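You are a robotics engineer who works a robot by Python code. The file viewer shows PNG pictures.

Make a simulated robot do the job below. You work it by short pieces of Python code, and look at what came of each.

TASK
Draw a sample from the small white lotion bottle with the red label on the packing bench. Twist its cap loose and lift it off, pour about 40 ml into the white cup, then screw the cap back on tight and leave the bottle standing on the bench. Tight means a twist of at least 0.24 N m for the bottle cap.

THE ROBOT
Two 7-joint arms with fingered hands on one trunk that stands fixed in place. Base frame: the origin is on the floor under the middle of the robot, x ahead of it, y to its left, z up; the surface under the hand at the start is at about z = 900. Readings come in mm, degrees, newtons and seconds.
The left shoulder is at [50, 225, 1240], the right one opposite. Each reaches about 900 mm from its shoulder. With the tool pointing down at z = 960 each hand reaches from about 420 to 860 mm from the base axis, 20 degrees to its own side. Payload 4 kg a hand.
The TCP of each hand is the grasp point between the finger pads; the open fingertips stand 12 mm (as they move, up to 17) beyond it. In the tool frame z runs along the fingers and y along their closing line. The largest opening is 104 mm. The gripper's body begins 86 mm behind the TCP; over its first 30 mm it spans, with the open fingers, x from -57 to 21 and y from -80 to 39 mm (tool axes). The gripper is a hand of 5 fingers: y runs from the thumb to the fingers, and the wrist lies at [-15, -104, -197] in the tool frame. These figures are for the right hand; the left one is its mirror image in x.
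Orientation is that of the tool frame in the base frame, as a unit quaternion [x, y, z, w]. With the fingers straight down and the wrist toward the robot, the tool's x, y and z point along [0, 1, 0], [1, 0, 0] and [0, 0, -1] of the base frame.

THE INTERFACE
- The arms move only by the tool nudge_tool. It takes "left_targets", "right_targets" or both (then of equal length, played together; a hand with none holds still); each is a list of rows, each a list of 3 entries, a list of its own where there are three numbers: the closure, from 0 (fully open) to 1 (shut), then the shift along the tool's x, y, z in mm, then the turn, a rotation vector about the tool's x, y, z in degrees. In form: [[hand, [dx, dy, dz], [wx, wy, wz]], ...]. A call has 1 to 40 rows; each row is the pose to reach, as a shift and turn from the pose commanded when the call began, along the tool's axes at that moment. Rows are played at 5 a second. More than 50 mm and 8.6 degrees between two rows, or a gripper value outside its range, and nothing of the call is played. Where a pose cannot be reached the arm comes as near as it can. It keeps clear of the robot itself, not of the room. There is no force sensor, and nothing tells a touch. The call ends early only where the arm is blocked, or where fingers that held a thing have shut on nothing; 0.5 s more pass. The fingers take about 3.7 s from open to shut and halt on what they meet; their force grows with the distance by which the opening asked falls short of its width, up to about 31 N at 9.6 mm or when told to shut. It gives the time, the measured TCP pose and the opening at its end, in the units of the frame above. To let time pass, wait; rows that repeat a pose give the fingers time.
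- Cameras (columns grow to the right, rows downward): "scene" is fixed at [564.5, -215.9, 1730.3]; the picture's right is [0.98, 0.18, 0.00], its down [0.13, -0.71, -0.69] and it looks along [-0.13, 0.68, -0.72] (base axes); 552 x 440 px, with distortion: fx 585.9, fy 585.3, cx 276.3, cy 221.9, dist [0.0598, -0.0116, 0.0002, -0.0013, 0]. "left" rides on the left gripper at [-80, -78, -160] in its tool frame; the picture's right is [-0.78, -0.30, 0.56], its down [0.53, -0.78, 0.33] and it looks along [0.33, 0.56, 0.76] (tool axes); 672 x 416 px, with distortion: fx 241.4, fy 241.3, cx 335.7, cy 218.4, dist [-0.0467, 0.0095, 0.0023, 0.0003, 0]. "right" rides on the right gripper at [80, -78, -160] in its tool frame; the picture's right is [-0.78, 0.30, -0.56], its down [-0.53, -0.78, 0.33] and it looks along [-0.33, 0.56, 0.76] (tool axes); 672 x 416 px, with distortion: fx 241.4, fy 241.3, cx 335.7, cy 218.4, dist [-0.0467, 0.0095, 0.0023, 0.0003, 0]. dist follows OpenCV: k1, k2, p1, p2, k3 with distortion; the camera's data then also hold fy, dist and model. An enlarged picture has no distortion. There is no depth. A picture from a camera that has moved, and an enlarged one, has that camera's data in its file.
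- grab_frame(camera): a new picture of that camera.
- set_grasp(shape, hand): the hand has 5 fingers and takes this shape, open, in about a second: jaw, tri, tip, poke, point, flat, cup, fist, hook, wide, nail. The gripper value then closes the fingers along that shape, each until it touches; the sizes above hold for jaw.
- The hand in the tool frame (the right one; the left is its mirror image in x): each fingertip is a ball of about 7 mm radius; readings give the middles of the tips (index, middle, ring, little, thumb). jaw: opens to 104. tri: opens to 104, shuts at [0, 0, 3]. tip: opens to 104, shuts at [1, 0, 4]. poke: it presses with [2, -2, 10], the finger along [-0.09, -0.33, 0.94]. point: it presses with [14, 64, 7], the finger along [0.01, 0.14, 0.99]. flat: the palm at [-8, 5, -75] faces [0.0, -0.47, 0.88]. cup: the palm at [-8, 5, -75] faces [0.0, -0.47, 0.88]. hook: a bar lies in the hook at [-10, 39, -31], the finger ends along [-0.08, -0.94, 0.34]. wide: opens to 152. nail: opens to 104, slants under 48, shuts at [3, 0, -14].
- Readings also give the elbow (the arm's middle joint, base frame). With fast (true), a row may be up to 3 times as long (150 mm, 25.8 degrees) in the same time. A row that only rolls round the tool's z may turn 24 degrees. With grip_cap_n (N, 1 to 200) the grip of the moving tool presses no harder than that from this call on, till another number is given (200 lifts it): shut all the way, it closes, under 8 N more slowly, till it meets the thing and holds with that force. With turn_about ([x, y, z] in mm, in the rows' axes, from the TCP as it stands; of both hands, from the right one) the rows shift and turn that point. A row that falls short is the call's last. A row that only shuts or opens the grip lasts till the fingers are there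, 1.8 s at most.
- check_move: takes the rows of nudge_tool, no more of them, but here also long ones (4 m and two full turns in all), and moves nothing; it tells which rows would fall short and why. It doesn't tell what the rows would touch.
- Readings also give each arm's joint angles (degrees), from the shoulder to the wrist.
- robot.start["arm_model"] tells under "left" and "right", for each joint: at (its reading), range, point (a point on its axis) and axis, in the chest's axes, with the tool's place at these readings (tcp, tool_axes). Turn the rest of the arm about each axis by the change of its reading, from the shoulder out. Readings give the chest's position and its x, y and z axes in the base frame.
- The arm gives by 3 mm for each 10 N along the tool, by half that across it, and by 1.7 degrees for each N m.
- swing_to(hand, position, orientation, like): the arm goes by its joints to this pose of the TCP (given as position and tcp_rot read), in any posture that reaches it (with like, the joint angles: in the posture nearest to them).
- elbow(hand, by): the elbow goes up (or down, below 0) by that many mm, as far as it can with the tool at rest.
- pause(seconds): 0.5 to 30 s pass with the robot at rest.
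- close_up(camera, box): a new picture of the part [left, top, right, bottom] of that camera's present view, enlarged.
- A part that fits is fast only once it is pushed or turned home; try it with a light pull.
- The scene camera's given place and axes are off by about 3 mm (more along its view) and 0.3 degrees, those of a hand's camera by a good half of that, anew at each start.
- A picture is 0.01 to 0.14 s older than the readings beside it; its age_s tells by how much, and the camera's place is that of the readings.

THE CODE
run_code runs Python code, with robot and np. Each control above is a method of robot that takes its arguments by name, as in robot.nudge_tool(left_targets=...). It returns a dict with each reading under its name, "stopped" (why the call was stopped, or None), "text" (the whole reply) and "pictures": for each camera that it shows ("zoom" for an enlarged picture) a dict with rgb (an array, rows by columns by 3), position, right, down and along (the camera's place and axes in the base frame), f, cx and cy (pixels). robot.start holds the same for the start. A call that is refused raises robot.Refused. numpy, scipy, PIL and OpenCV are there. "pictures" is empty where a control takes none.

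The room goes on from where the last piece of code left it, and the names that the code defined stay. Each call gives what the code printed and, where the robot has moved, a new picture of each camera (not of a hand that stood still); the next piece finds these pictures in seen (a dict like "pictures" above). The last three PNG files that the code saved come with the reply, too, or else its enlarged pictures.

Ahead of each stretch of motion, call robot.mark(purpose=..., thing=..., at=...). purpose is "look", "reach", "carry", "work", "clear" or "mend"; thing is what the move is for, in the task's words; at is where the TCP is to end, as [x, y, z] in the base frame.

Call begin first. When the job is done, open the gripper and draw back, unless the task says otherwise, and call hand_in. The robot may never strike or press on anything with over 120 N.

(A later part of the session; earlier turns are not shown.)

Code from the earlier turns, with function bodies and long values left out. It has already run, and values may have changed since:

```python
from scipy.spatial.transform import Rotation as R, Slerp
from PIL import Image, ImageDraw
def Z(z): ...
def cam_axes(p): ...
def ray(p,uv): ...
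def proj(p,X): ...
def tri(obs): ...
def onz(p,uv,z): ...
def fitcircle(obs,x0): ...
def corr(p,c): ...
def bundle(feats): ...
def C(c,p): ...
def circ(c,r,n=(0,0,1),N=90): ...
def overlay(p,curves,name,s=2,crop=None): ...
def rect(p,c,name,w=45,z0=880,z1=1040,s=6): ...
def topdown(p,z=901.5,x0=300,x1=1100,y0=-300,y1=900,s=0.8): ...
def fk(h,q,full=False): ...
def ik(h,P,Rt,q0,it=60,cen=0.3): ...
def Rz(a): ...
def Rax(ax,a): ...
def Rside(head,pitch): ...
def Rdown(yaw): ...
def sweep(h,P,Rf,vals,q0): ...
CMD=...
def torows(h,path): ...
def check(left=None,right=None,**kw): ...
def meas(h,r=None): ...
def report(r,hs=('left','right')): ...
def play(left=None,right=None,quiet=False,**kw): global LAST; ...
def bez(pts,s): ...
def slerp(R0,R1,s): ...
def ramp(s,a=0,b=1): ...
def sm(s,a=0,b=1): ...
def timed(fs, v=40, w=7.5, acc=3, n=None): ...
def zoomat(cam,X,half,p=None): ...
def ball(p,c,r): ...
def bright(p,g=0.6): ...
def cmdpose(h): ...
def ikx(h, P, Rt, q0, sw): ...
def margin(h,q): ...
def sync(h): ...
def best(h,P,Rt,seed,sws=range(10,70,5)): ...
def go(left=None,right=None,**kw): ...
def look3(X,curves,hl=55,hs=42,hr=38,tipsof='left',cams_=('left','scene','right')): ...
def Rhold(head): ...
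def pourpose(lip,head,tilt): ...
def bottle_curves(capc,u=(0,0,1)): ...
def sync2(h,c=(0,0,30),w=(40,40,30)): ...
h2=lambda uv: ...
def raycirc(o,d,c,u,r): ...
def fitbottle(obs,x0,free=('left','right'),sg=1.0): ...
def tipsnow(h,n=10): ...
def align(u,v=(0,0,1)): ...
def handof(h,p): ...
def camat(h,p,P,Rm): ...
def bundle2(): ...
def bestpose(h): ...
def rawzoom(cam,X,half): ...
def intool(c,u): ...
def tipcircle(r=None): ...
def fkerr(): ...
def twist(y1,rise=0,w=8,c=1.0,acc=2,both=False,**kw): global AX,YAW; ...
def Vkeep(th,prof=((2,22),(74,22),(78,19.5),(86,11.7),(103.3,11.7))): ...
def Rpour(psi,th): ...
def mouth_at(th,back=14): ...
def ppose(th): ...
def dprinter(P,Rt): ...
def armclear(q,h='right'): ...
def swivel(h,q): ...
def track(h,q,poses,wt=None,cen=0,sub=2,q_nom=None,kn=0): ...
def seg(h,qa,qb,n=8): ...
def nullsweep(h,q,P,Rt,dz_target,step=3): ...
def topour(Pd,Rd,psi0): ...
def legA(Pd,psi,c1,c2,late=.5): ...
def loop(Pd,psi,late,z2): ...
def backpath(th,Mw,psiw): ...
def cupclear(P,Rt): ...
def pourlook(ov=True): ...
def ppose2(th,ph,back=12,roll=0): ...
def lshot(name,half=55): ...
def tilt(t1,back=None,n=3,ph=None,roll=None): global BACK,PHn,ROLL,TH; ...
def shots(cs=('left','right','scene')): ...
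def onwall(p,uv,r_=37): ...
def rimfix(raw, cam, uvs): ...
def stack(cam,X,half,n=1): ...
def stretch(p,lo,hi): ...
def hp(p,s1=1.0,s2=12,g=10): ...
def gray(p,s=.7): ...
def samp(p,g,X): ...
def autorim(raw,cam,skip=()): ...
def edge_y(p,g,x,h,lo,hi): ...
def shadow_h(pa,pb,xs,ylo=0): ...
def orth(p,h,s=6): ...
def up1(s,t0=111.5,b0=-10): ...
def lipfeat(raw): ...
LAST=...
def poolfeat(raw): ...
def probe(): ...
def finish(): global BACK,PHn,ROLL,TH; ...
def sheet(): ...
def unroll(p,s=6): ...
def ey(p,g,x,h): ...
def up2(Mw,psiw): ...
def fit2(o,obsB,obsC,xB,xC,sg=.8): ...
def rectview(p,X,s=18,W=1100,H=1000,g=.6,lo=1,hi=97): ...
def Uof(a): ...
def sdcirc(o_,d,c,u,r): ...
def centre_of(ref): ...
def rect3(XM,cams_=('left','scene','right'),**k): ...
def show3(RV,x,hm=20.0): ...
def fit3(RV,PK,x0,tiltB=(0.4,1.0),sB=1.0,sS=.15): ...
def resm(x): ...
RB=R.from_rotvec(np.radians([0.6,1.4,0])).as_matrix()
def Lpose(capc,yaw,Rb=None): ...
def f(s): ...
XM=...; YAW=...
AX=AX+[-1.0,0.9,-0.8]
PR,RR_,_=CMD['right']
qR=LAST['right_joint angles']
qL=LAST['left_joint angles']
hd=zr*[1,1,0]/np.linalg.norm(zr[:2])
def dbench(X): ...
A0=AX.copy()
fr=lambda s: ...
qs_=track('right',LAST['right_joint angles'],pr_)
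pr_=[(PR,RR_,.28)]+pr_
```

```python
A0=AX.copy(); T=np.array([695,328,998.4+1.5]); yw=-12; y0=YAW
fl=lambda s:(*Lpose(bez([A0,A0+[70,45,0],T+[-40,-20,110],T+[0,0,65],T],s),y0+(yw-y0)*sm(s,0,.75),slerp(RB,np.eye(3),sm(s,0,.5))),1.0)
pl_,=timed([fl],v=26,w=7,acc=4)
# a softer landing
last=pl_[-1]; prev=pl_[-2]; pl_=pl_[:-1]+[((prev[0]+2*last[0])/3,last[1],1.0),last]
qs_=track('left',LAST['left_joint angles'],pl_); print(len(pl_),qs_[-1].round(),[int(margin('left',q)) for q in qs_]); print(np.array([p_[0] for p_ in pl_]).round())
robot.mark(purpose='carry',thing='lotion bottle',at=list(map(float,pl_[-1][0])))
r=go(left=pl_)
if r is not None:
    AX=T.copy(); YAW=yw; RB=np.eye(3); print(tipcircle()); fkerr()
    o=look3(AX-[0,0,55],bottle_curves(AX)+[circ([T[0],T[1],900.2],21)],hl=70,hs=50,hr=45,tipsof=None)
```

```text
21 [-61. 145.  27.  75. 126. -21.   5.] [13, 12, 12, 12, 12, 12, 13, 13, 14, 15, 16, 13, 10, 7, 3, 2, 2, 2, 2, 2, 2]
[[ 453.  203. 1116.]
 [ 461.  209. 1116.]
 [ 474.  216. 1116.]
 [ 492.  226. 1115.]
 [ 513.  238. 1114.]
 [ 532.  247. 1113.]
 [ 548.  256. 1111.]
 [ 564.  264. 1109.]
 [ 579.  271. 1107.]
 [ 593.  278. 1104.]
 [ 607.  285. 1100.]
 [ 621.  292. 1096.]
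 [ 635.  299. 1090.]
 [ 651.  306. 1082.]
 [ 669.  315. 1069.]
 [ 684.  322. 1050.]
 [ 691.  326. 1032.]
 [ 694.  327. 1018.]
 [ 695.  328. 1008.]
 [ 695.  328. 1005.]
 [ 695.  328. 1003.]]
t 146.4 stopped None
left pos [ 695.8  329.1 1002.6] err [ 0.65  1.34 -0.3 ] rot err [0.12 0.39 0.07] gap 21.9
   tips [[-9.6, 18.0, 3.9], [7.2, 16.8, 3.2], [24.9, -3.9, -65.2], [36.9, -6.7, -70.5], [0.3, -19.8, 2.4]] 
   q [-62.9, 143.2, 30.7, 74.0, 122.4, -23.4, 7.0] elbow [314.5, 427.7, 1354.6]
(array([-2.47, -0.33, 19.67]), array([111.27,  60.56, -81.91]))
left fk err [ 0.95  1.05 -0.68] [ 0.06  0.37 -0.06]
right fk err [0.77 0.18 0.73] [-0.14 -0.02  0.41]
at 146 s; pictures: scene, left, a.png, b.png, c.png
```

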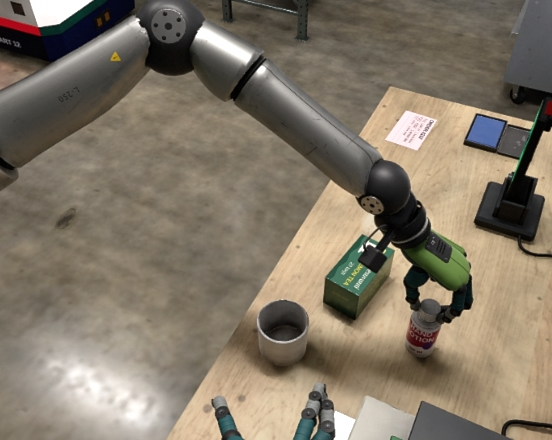

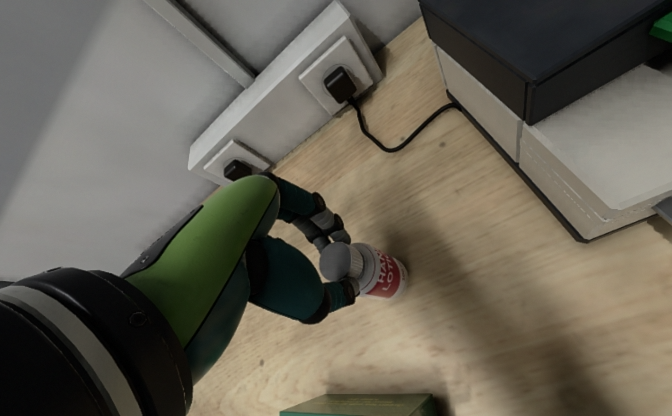

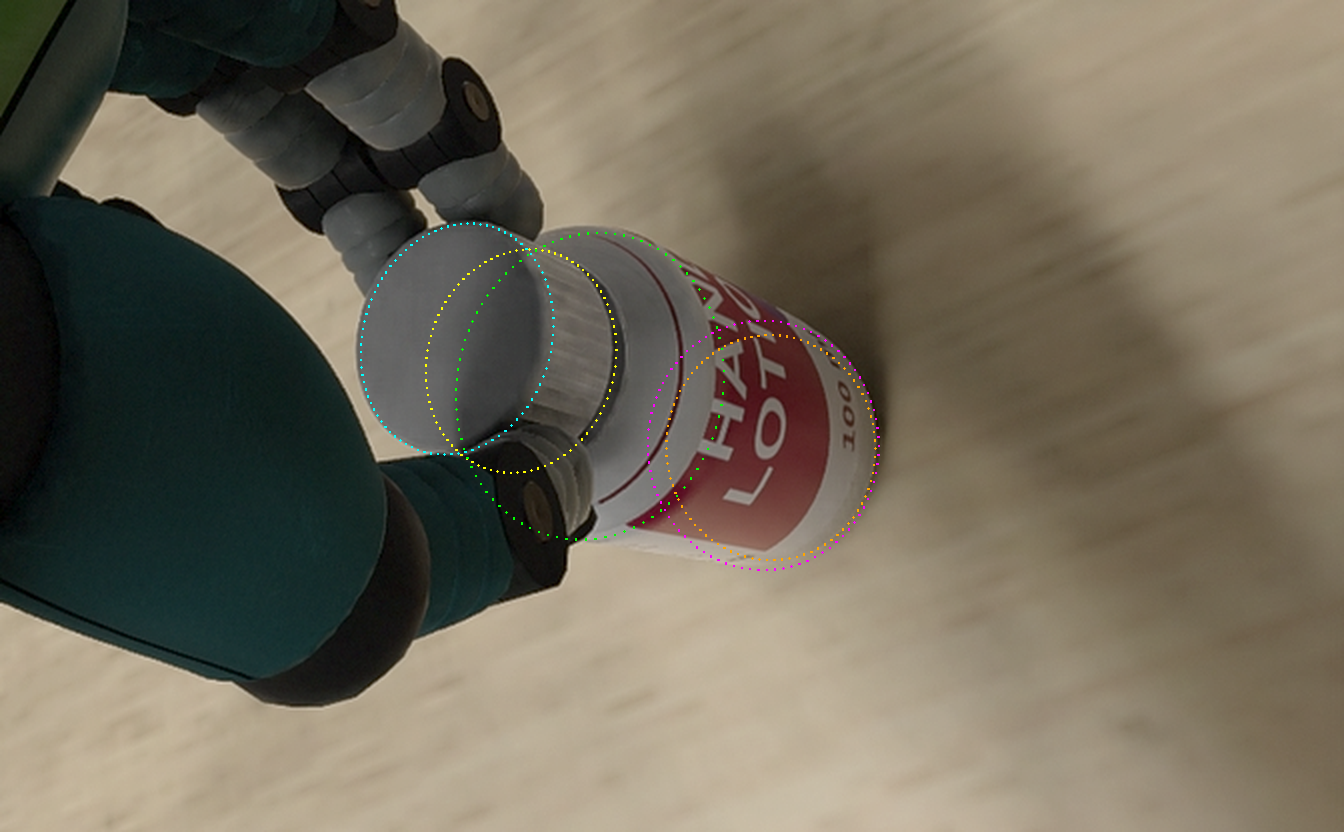

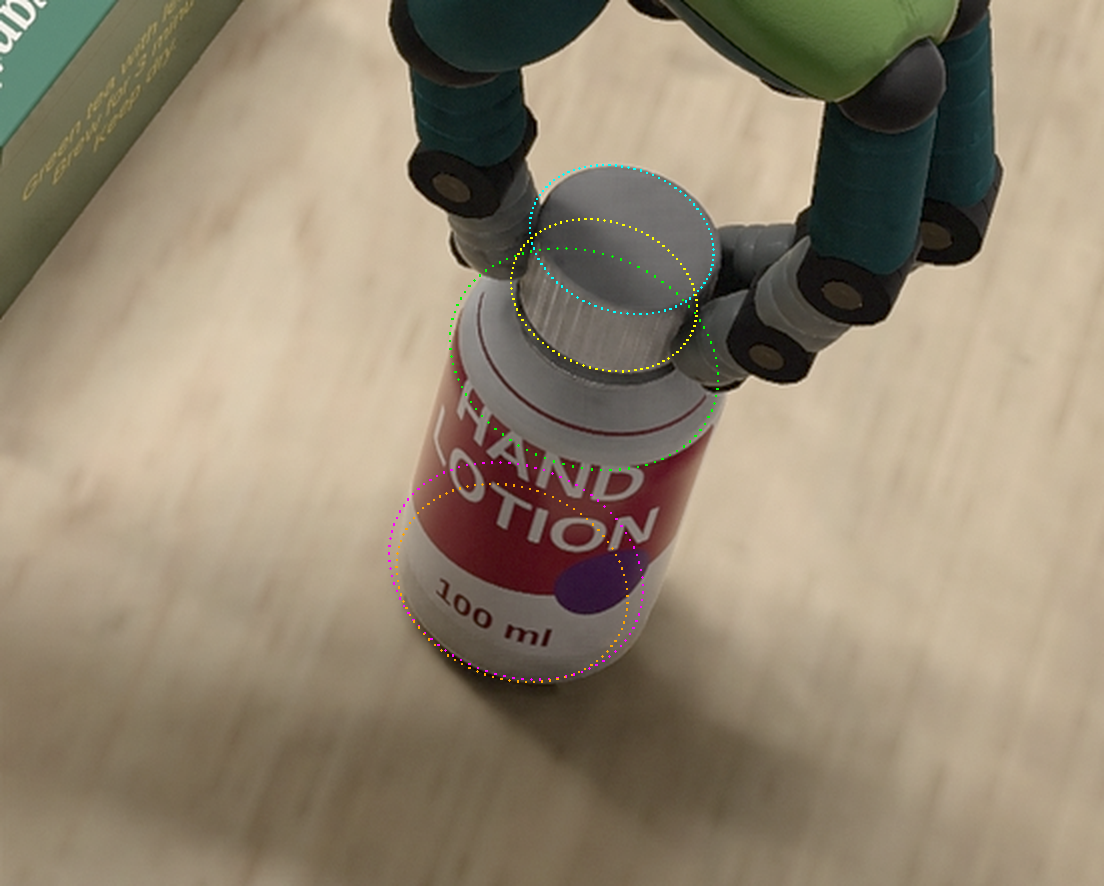

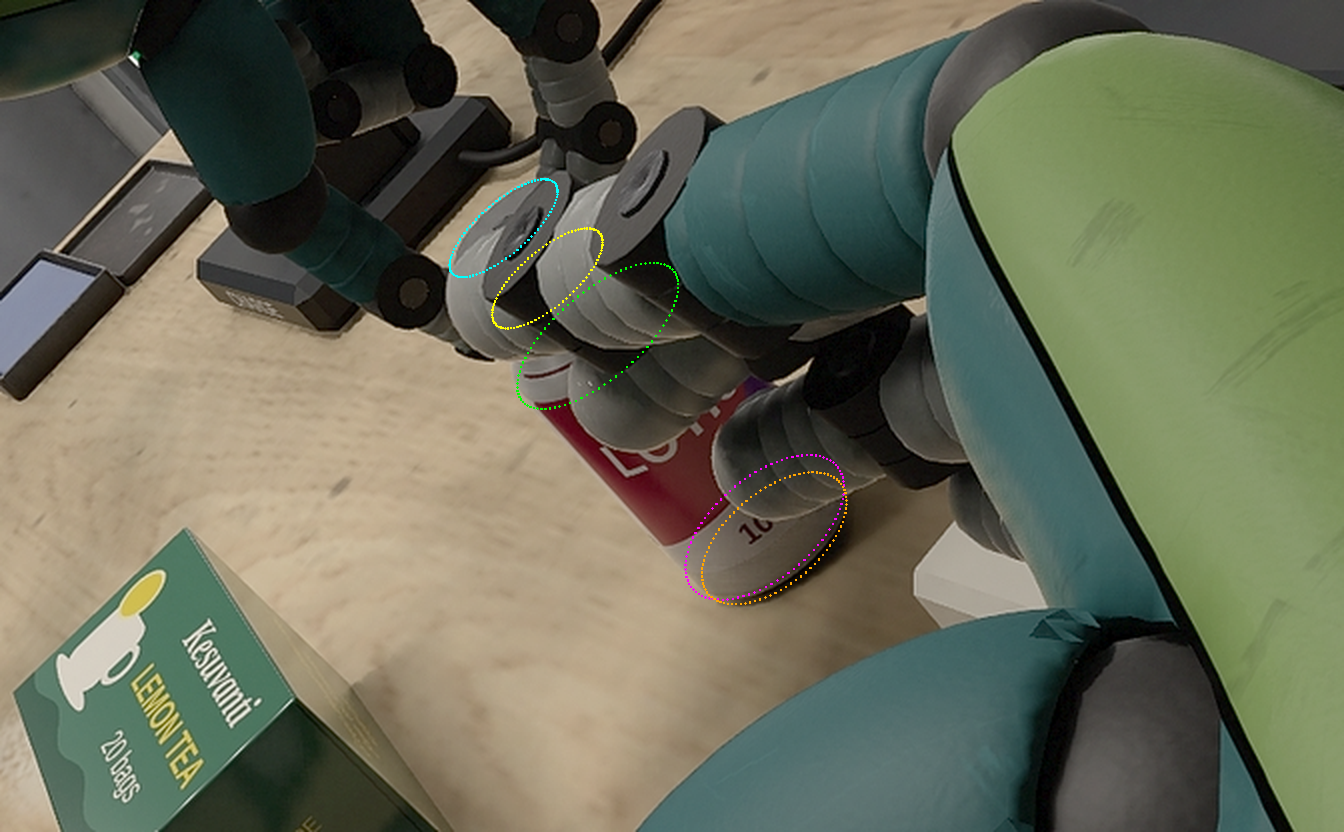

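```python
pts=[AX-[0,0,1.2],AX-[0,0,2.2]]
robot.mark(purpose='carry',thing='lotion bottle',at=list(map(float,Lpose(pts[-1],YAW)[0])))
r=go(left=[(*Lpose(p_,YAW),1.0) for p_ in pts]); AX=pts[-1]; fkerr()
o=look3(AX-[0,0,55],[],hl=70,hs=50,hr=45,tipsof=None,cams_=('scene','right'))
```

```text
t 147.2 stopped None
left pos [695.4 328.4 999.5] err [ 0.25  0.64 -1.2 ] rot err [0.11 0.23 0.07] gap 21.9
   tips [[-9.6, 18.0, 3.9], [7.2, 16.8, 3.2], [24.9, -3.9, -65.2], [36.9, -6.7, -70.5], [0.3, -19.8, 2.4]] 
   q [-63.0, 143.2, 30.5, 74.1, 122.3, -23.0, 7.2] elbow [314.5, 427.7, 1354.6]
left fk err [ 0.72  1.47 -0.38] [0.03 0.28 0.02]
right fk err [0.77 0.18 0.73] [-0.14 -0.02  0.41]
at 147 s; pictures: scene, b.png, c.png
```

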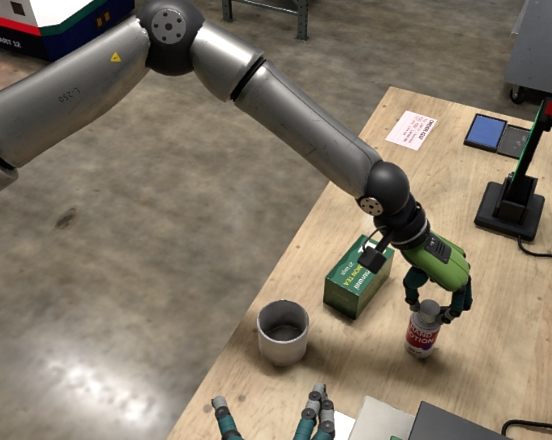

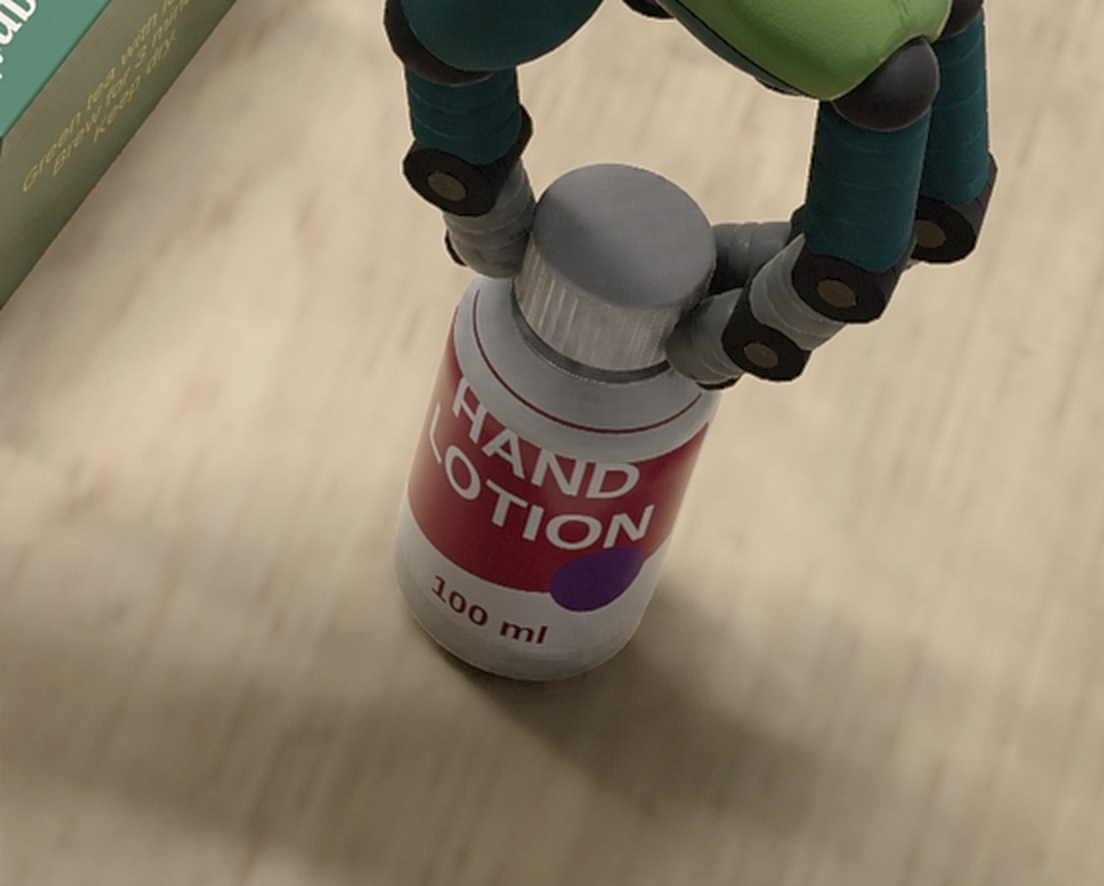

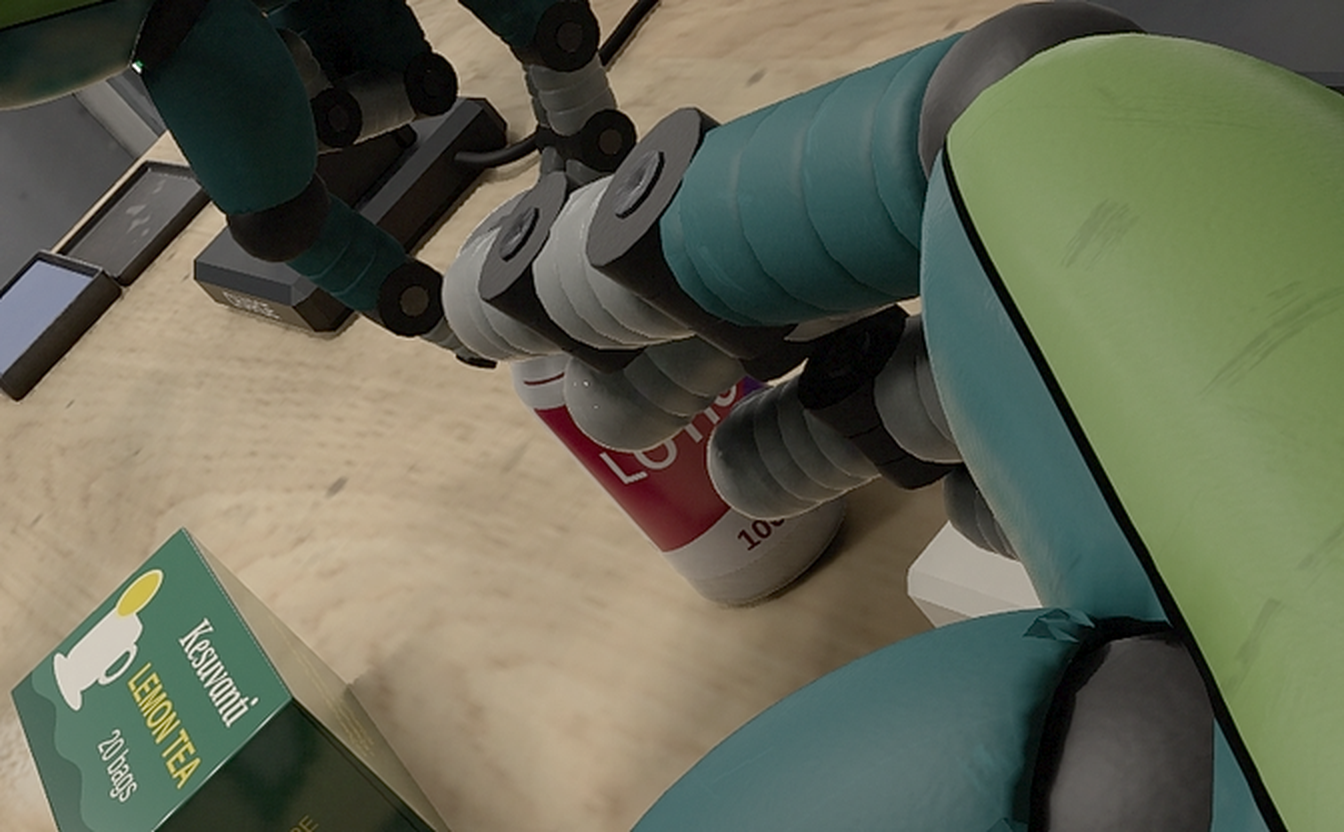

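```python
Pd,Rd=Lpose(AX-[0,0,.8],YAW)
fu=lambda s:(bez([Pd,Pd+[0,0,60],Pd+[-10,0,110],Pd+[-90,10,140]],s),Rd,.5-.5*sm(s,0,.8))
pu,=timed([fu],v=26,acc=2)
print([int(margin('left',q)) for q in track('left',LAST['left_joint angles'],pu)])
robot.mark(purpose='clear',thing='lotion bottle',at=list(map(float,pu[-1][0])))
r=go(left=[(Pd,Rd,1.0),(Pd,Rd,.5)]+pu)
TB=np.array([695.8,329,998.4])
o=look3(TB-[0,0,50],bottle_curves(TB),hl=45,hs=50,tipsof=None,cams_=('left','scene'))
Image.fromarray(np.array(robot.close_up(camera='scene',box=[150,180,476,440])['pictures']['zoom']['rgb']).astype(np.uint8)).resize((1104,880),Image.LANCZOS).save('c.png')
```

```text
[3, 4, 4, 5, 6, 8, 10, 11, 11]
t 150.8 stopped None
left pos [ 605.6  337.7 1138.4] err [ 0.45 -0.06 -1.5 ] rot err [0.11 0.23 0.07] gap 103.9
   tips [[-8.6, 58.4, 2.5], [8.7, 58.8, 4.4], [24.6, -7.2, -54.9], [36.0, -7.3, -61.5], [-0.1, -59.7, 2.2]] 
   q [-35.3, 133.1, 25.2, 94.6, 114.5, -35.9, 15.5] elbow [205.1, 474.7, 1430.8]
at 151 s; pictures: scene, left, a.png, b.png, c.png
```

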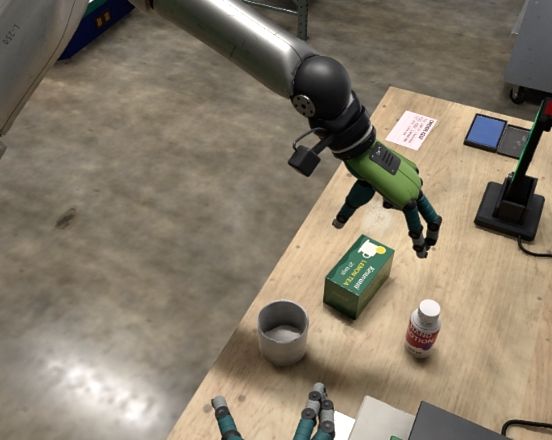

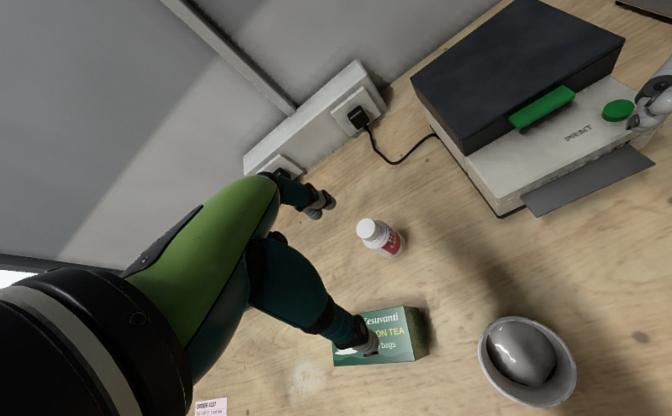

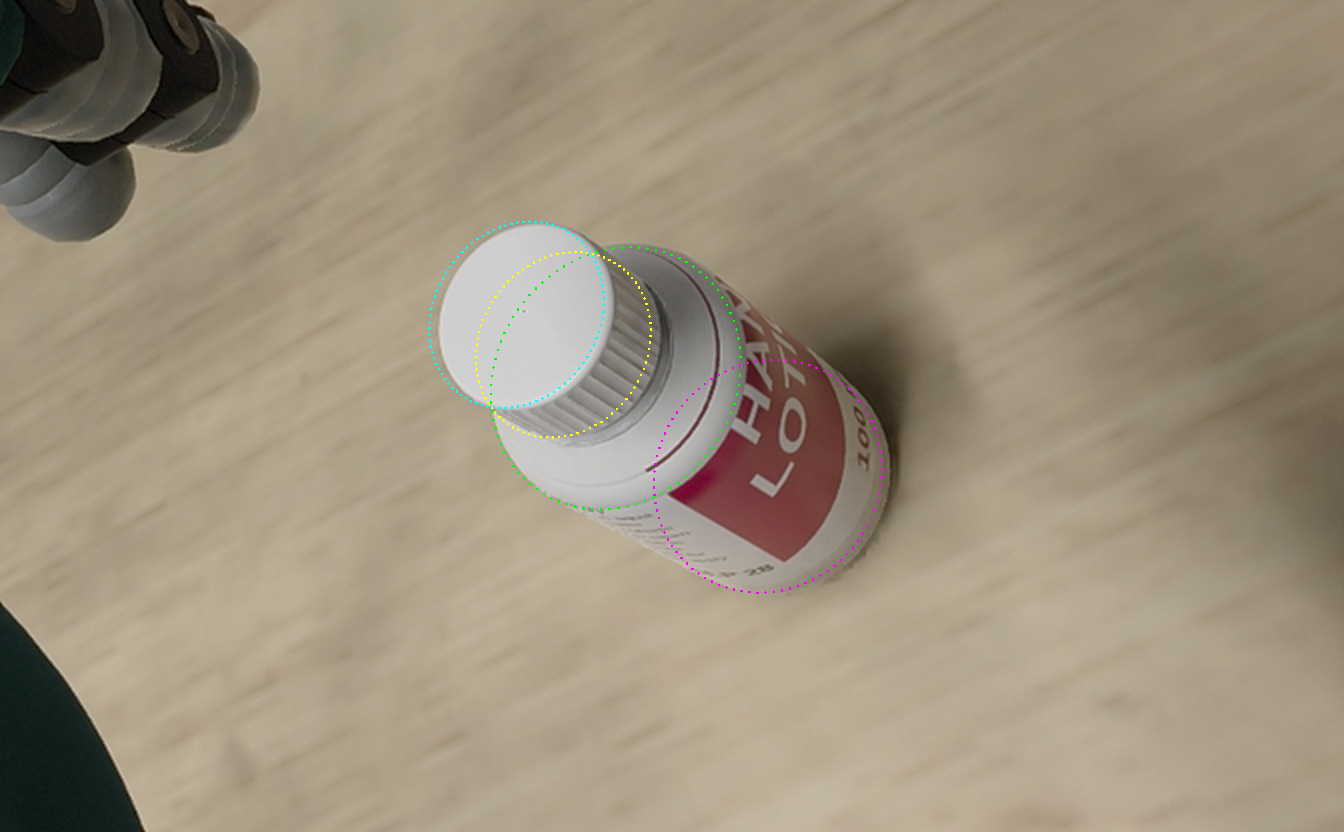

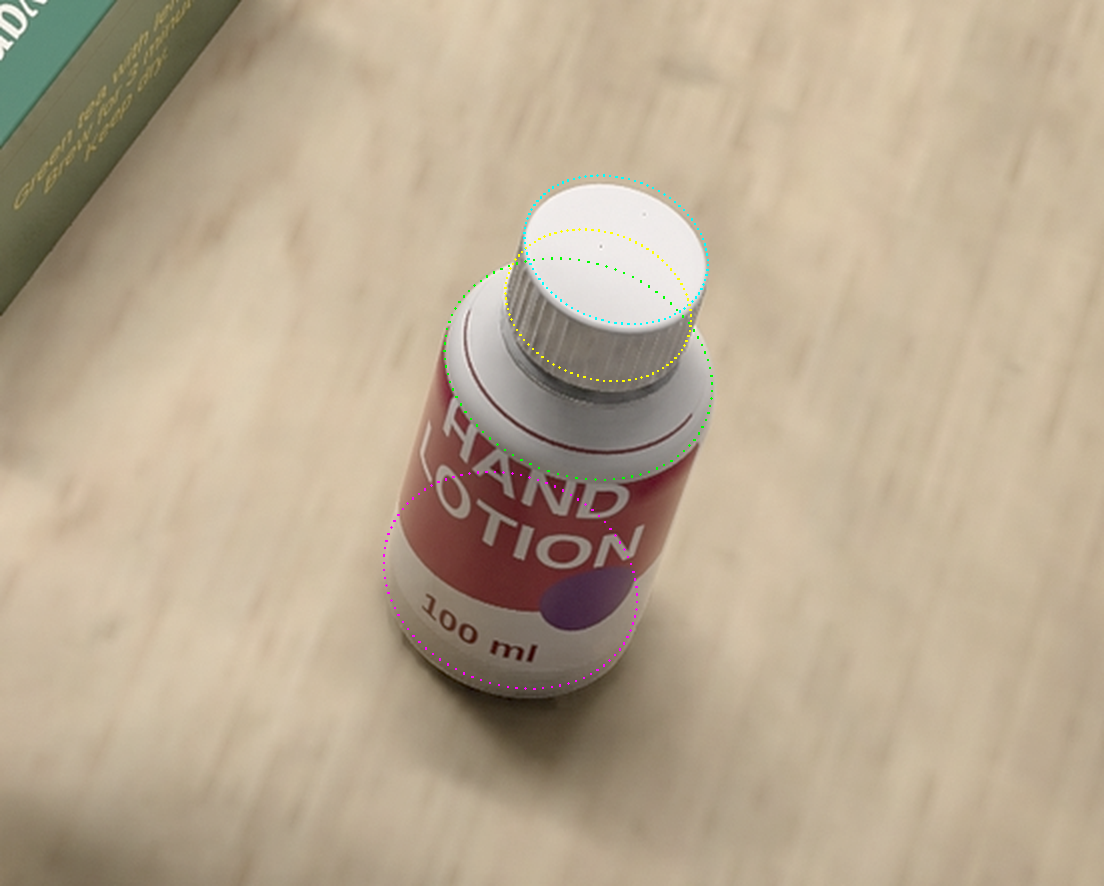

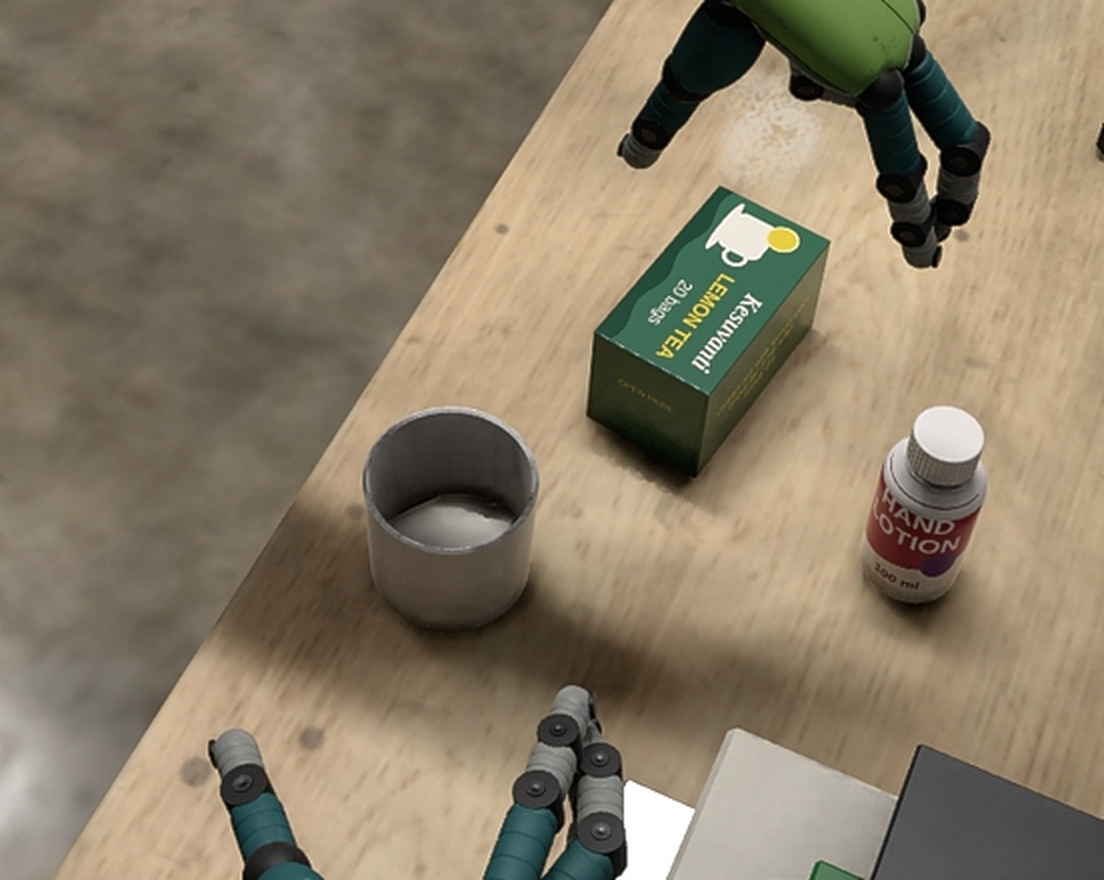

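```python
s0=np.array(robot.start['pictures']['scene']['rgb']).astype(np.uint8); sN=np.array(robot.grab_frame(camera='scene')['pictures']['scene']['rgb']).astype(np.uint8)
Image.fromarray(np.hstack([s0,sN])).resize((1656,660),Image.LANCZOS).save('a.png')
for cam_,X_,h_,n_ in (('scene',[450,225,900],55,'b'),('left',[480,289,920],70,'c')):
    q_=rawzoom(cam_,np.array(X_,float),h_); overlay(bright(q_,.75),[],n_+'.png')
```

```text
at 151 s; pictures: a.png, b.png, c.png
```

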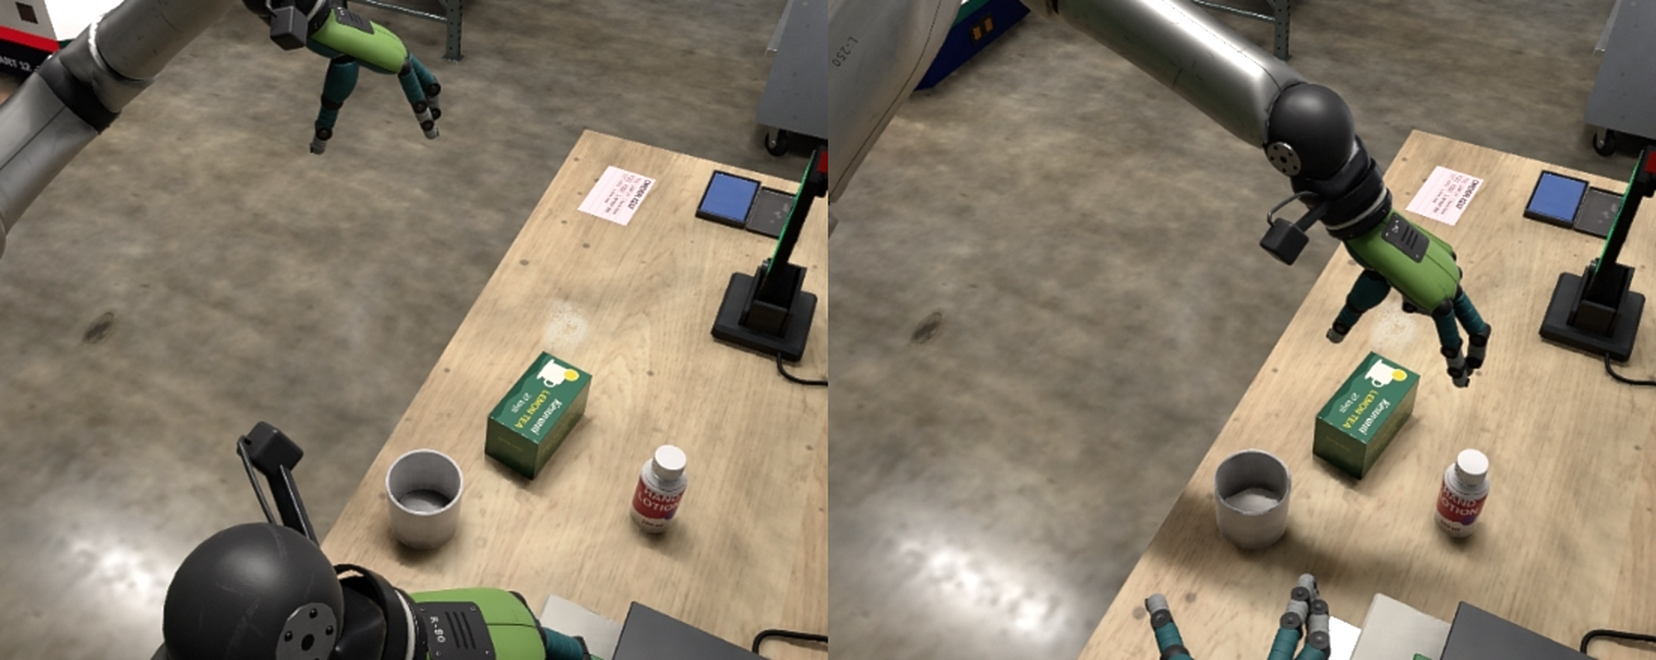

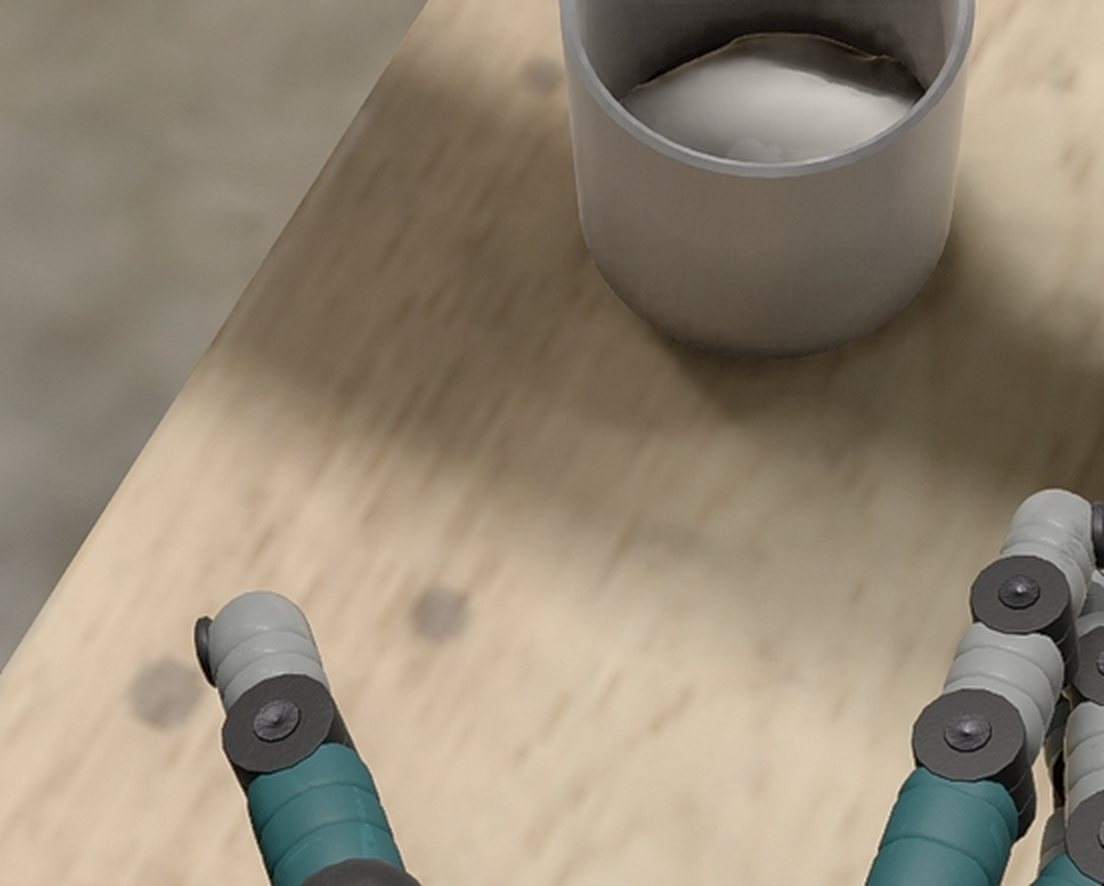

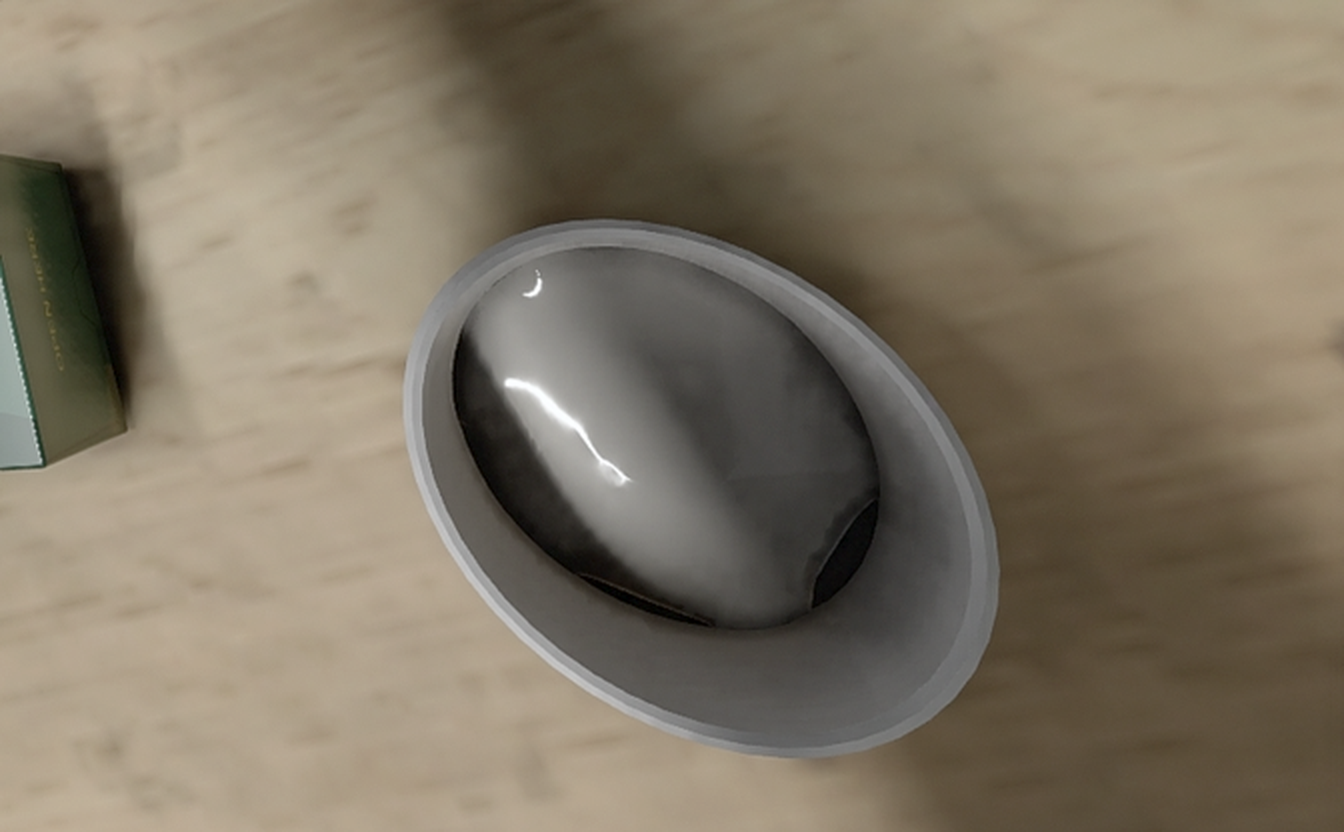

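Request:
hand_in()

```text
Handed in.
```

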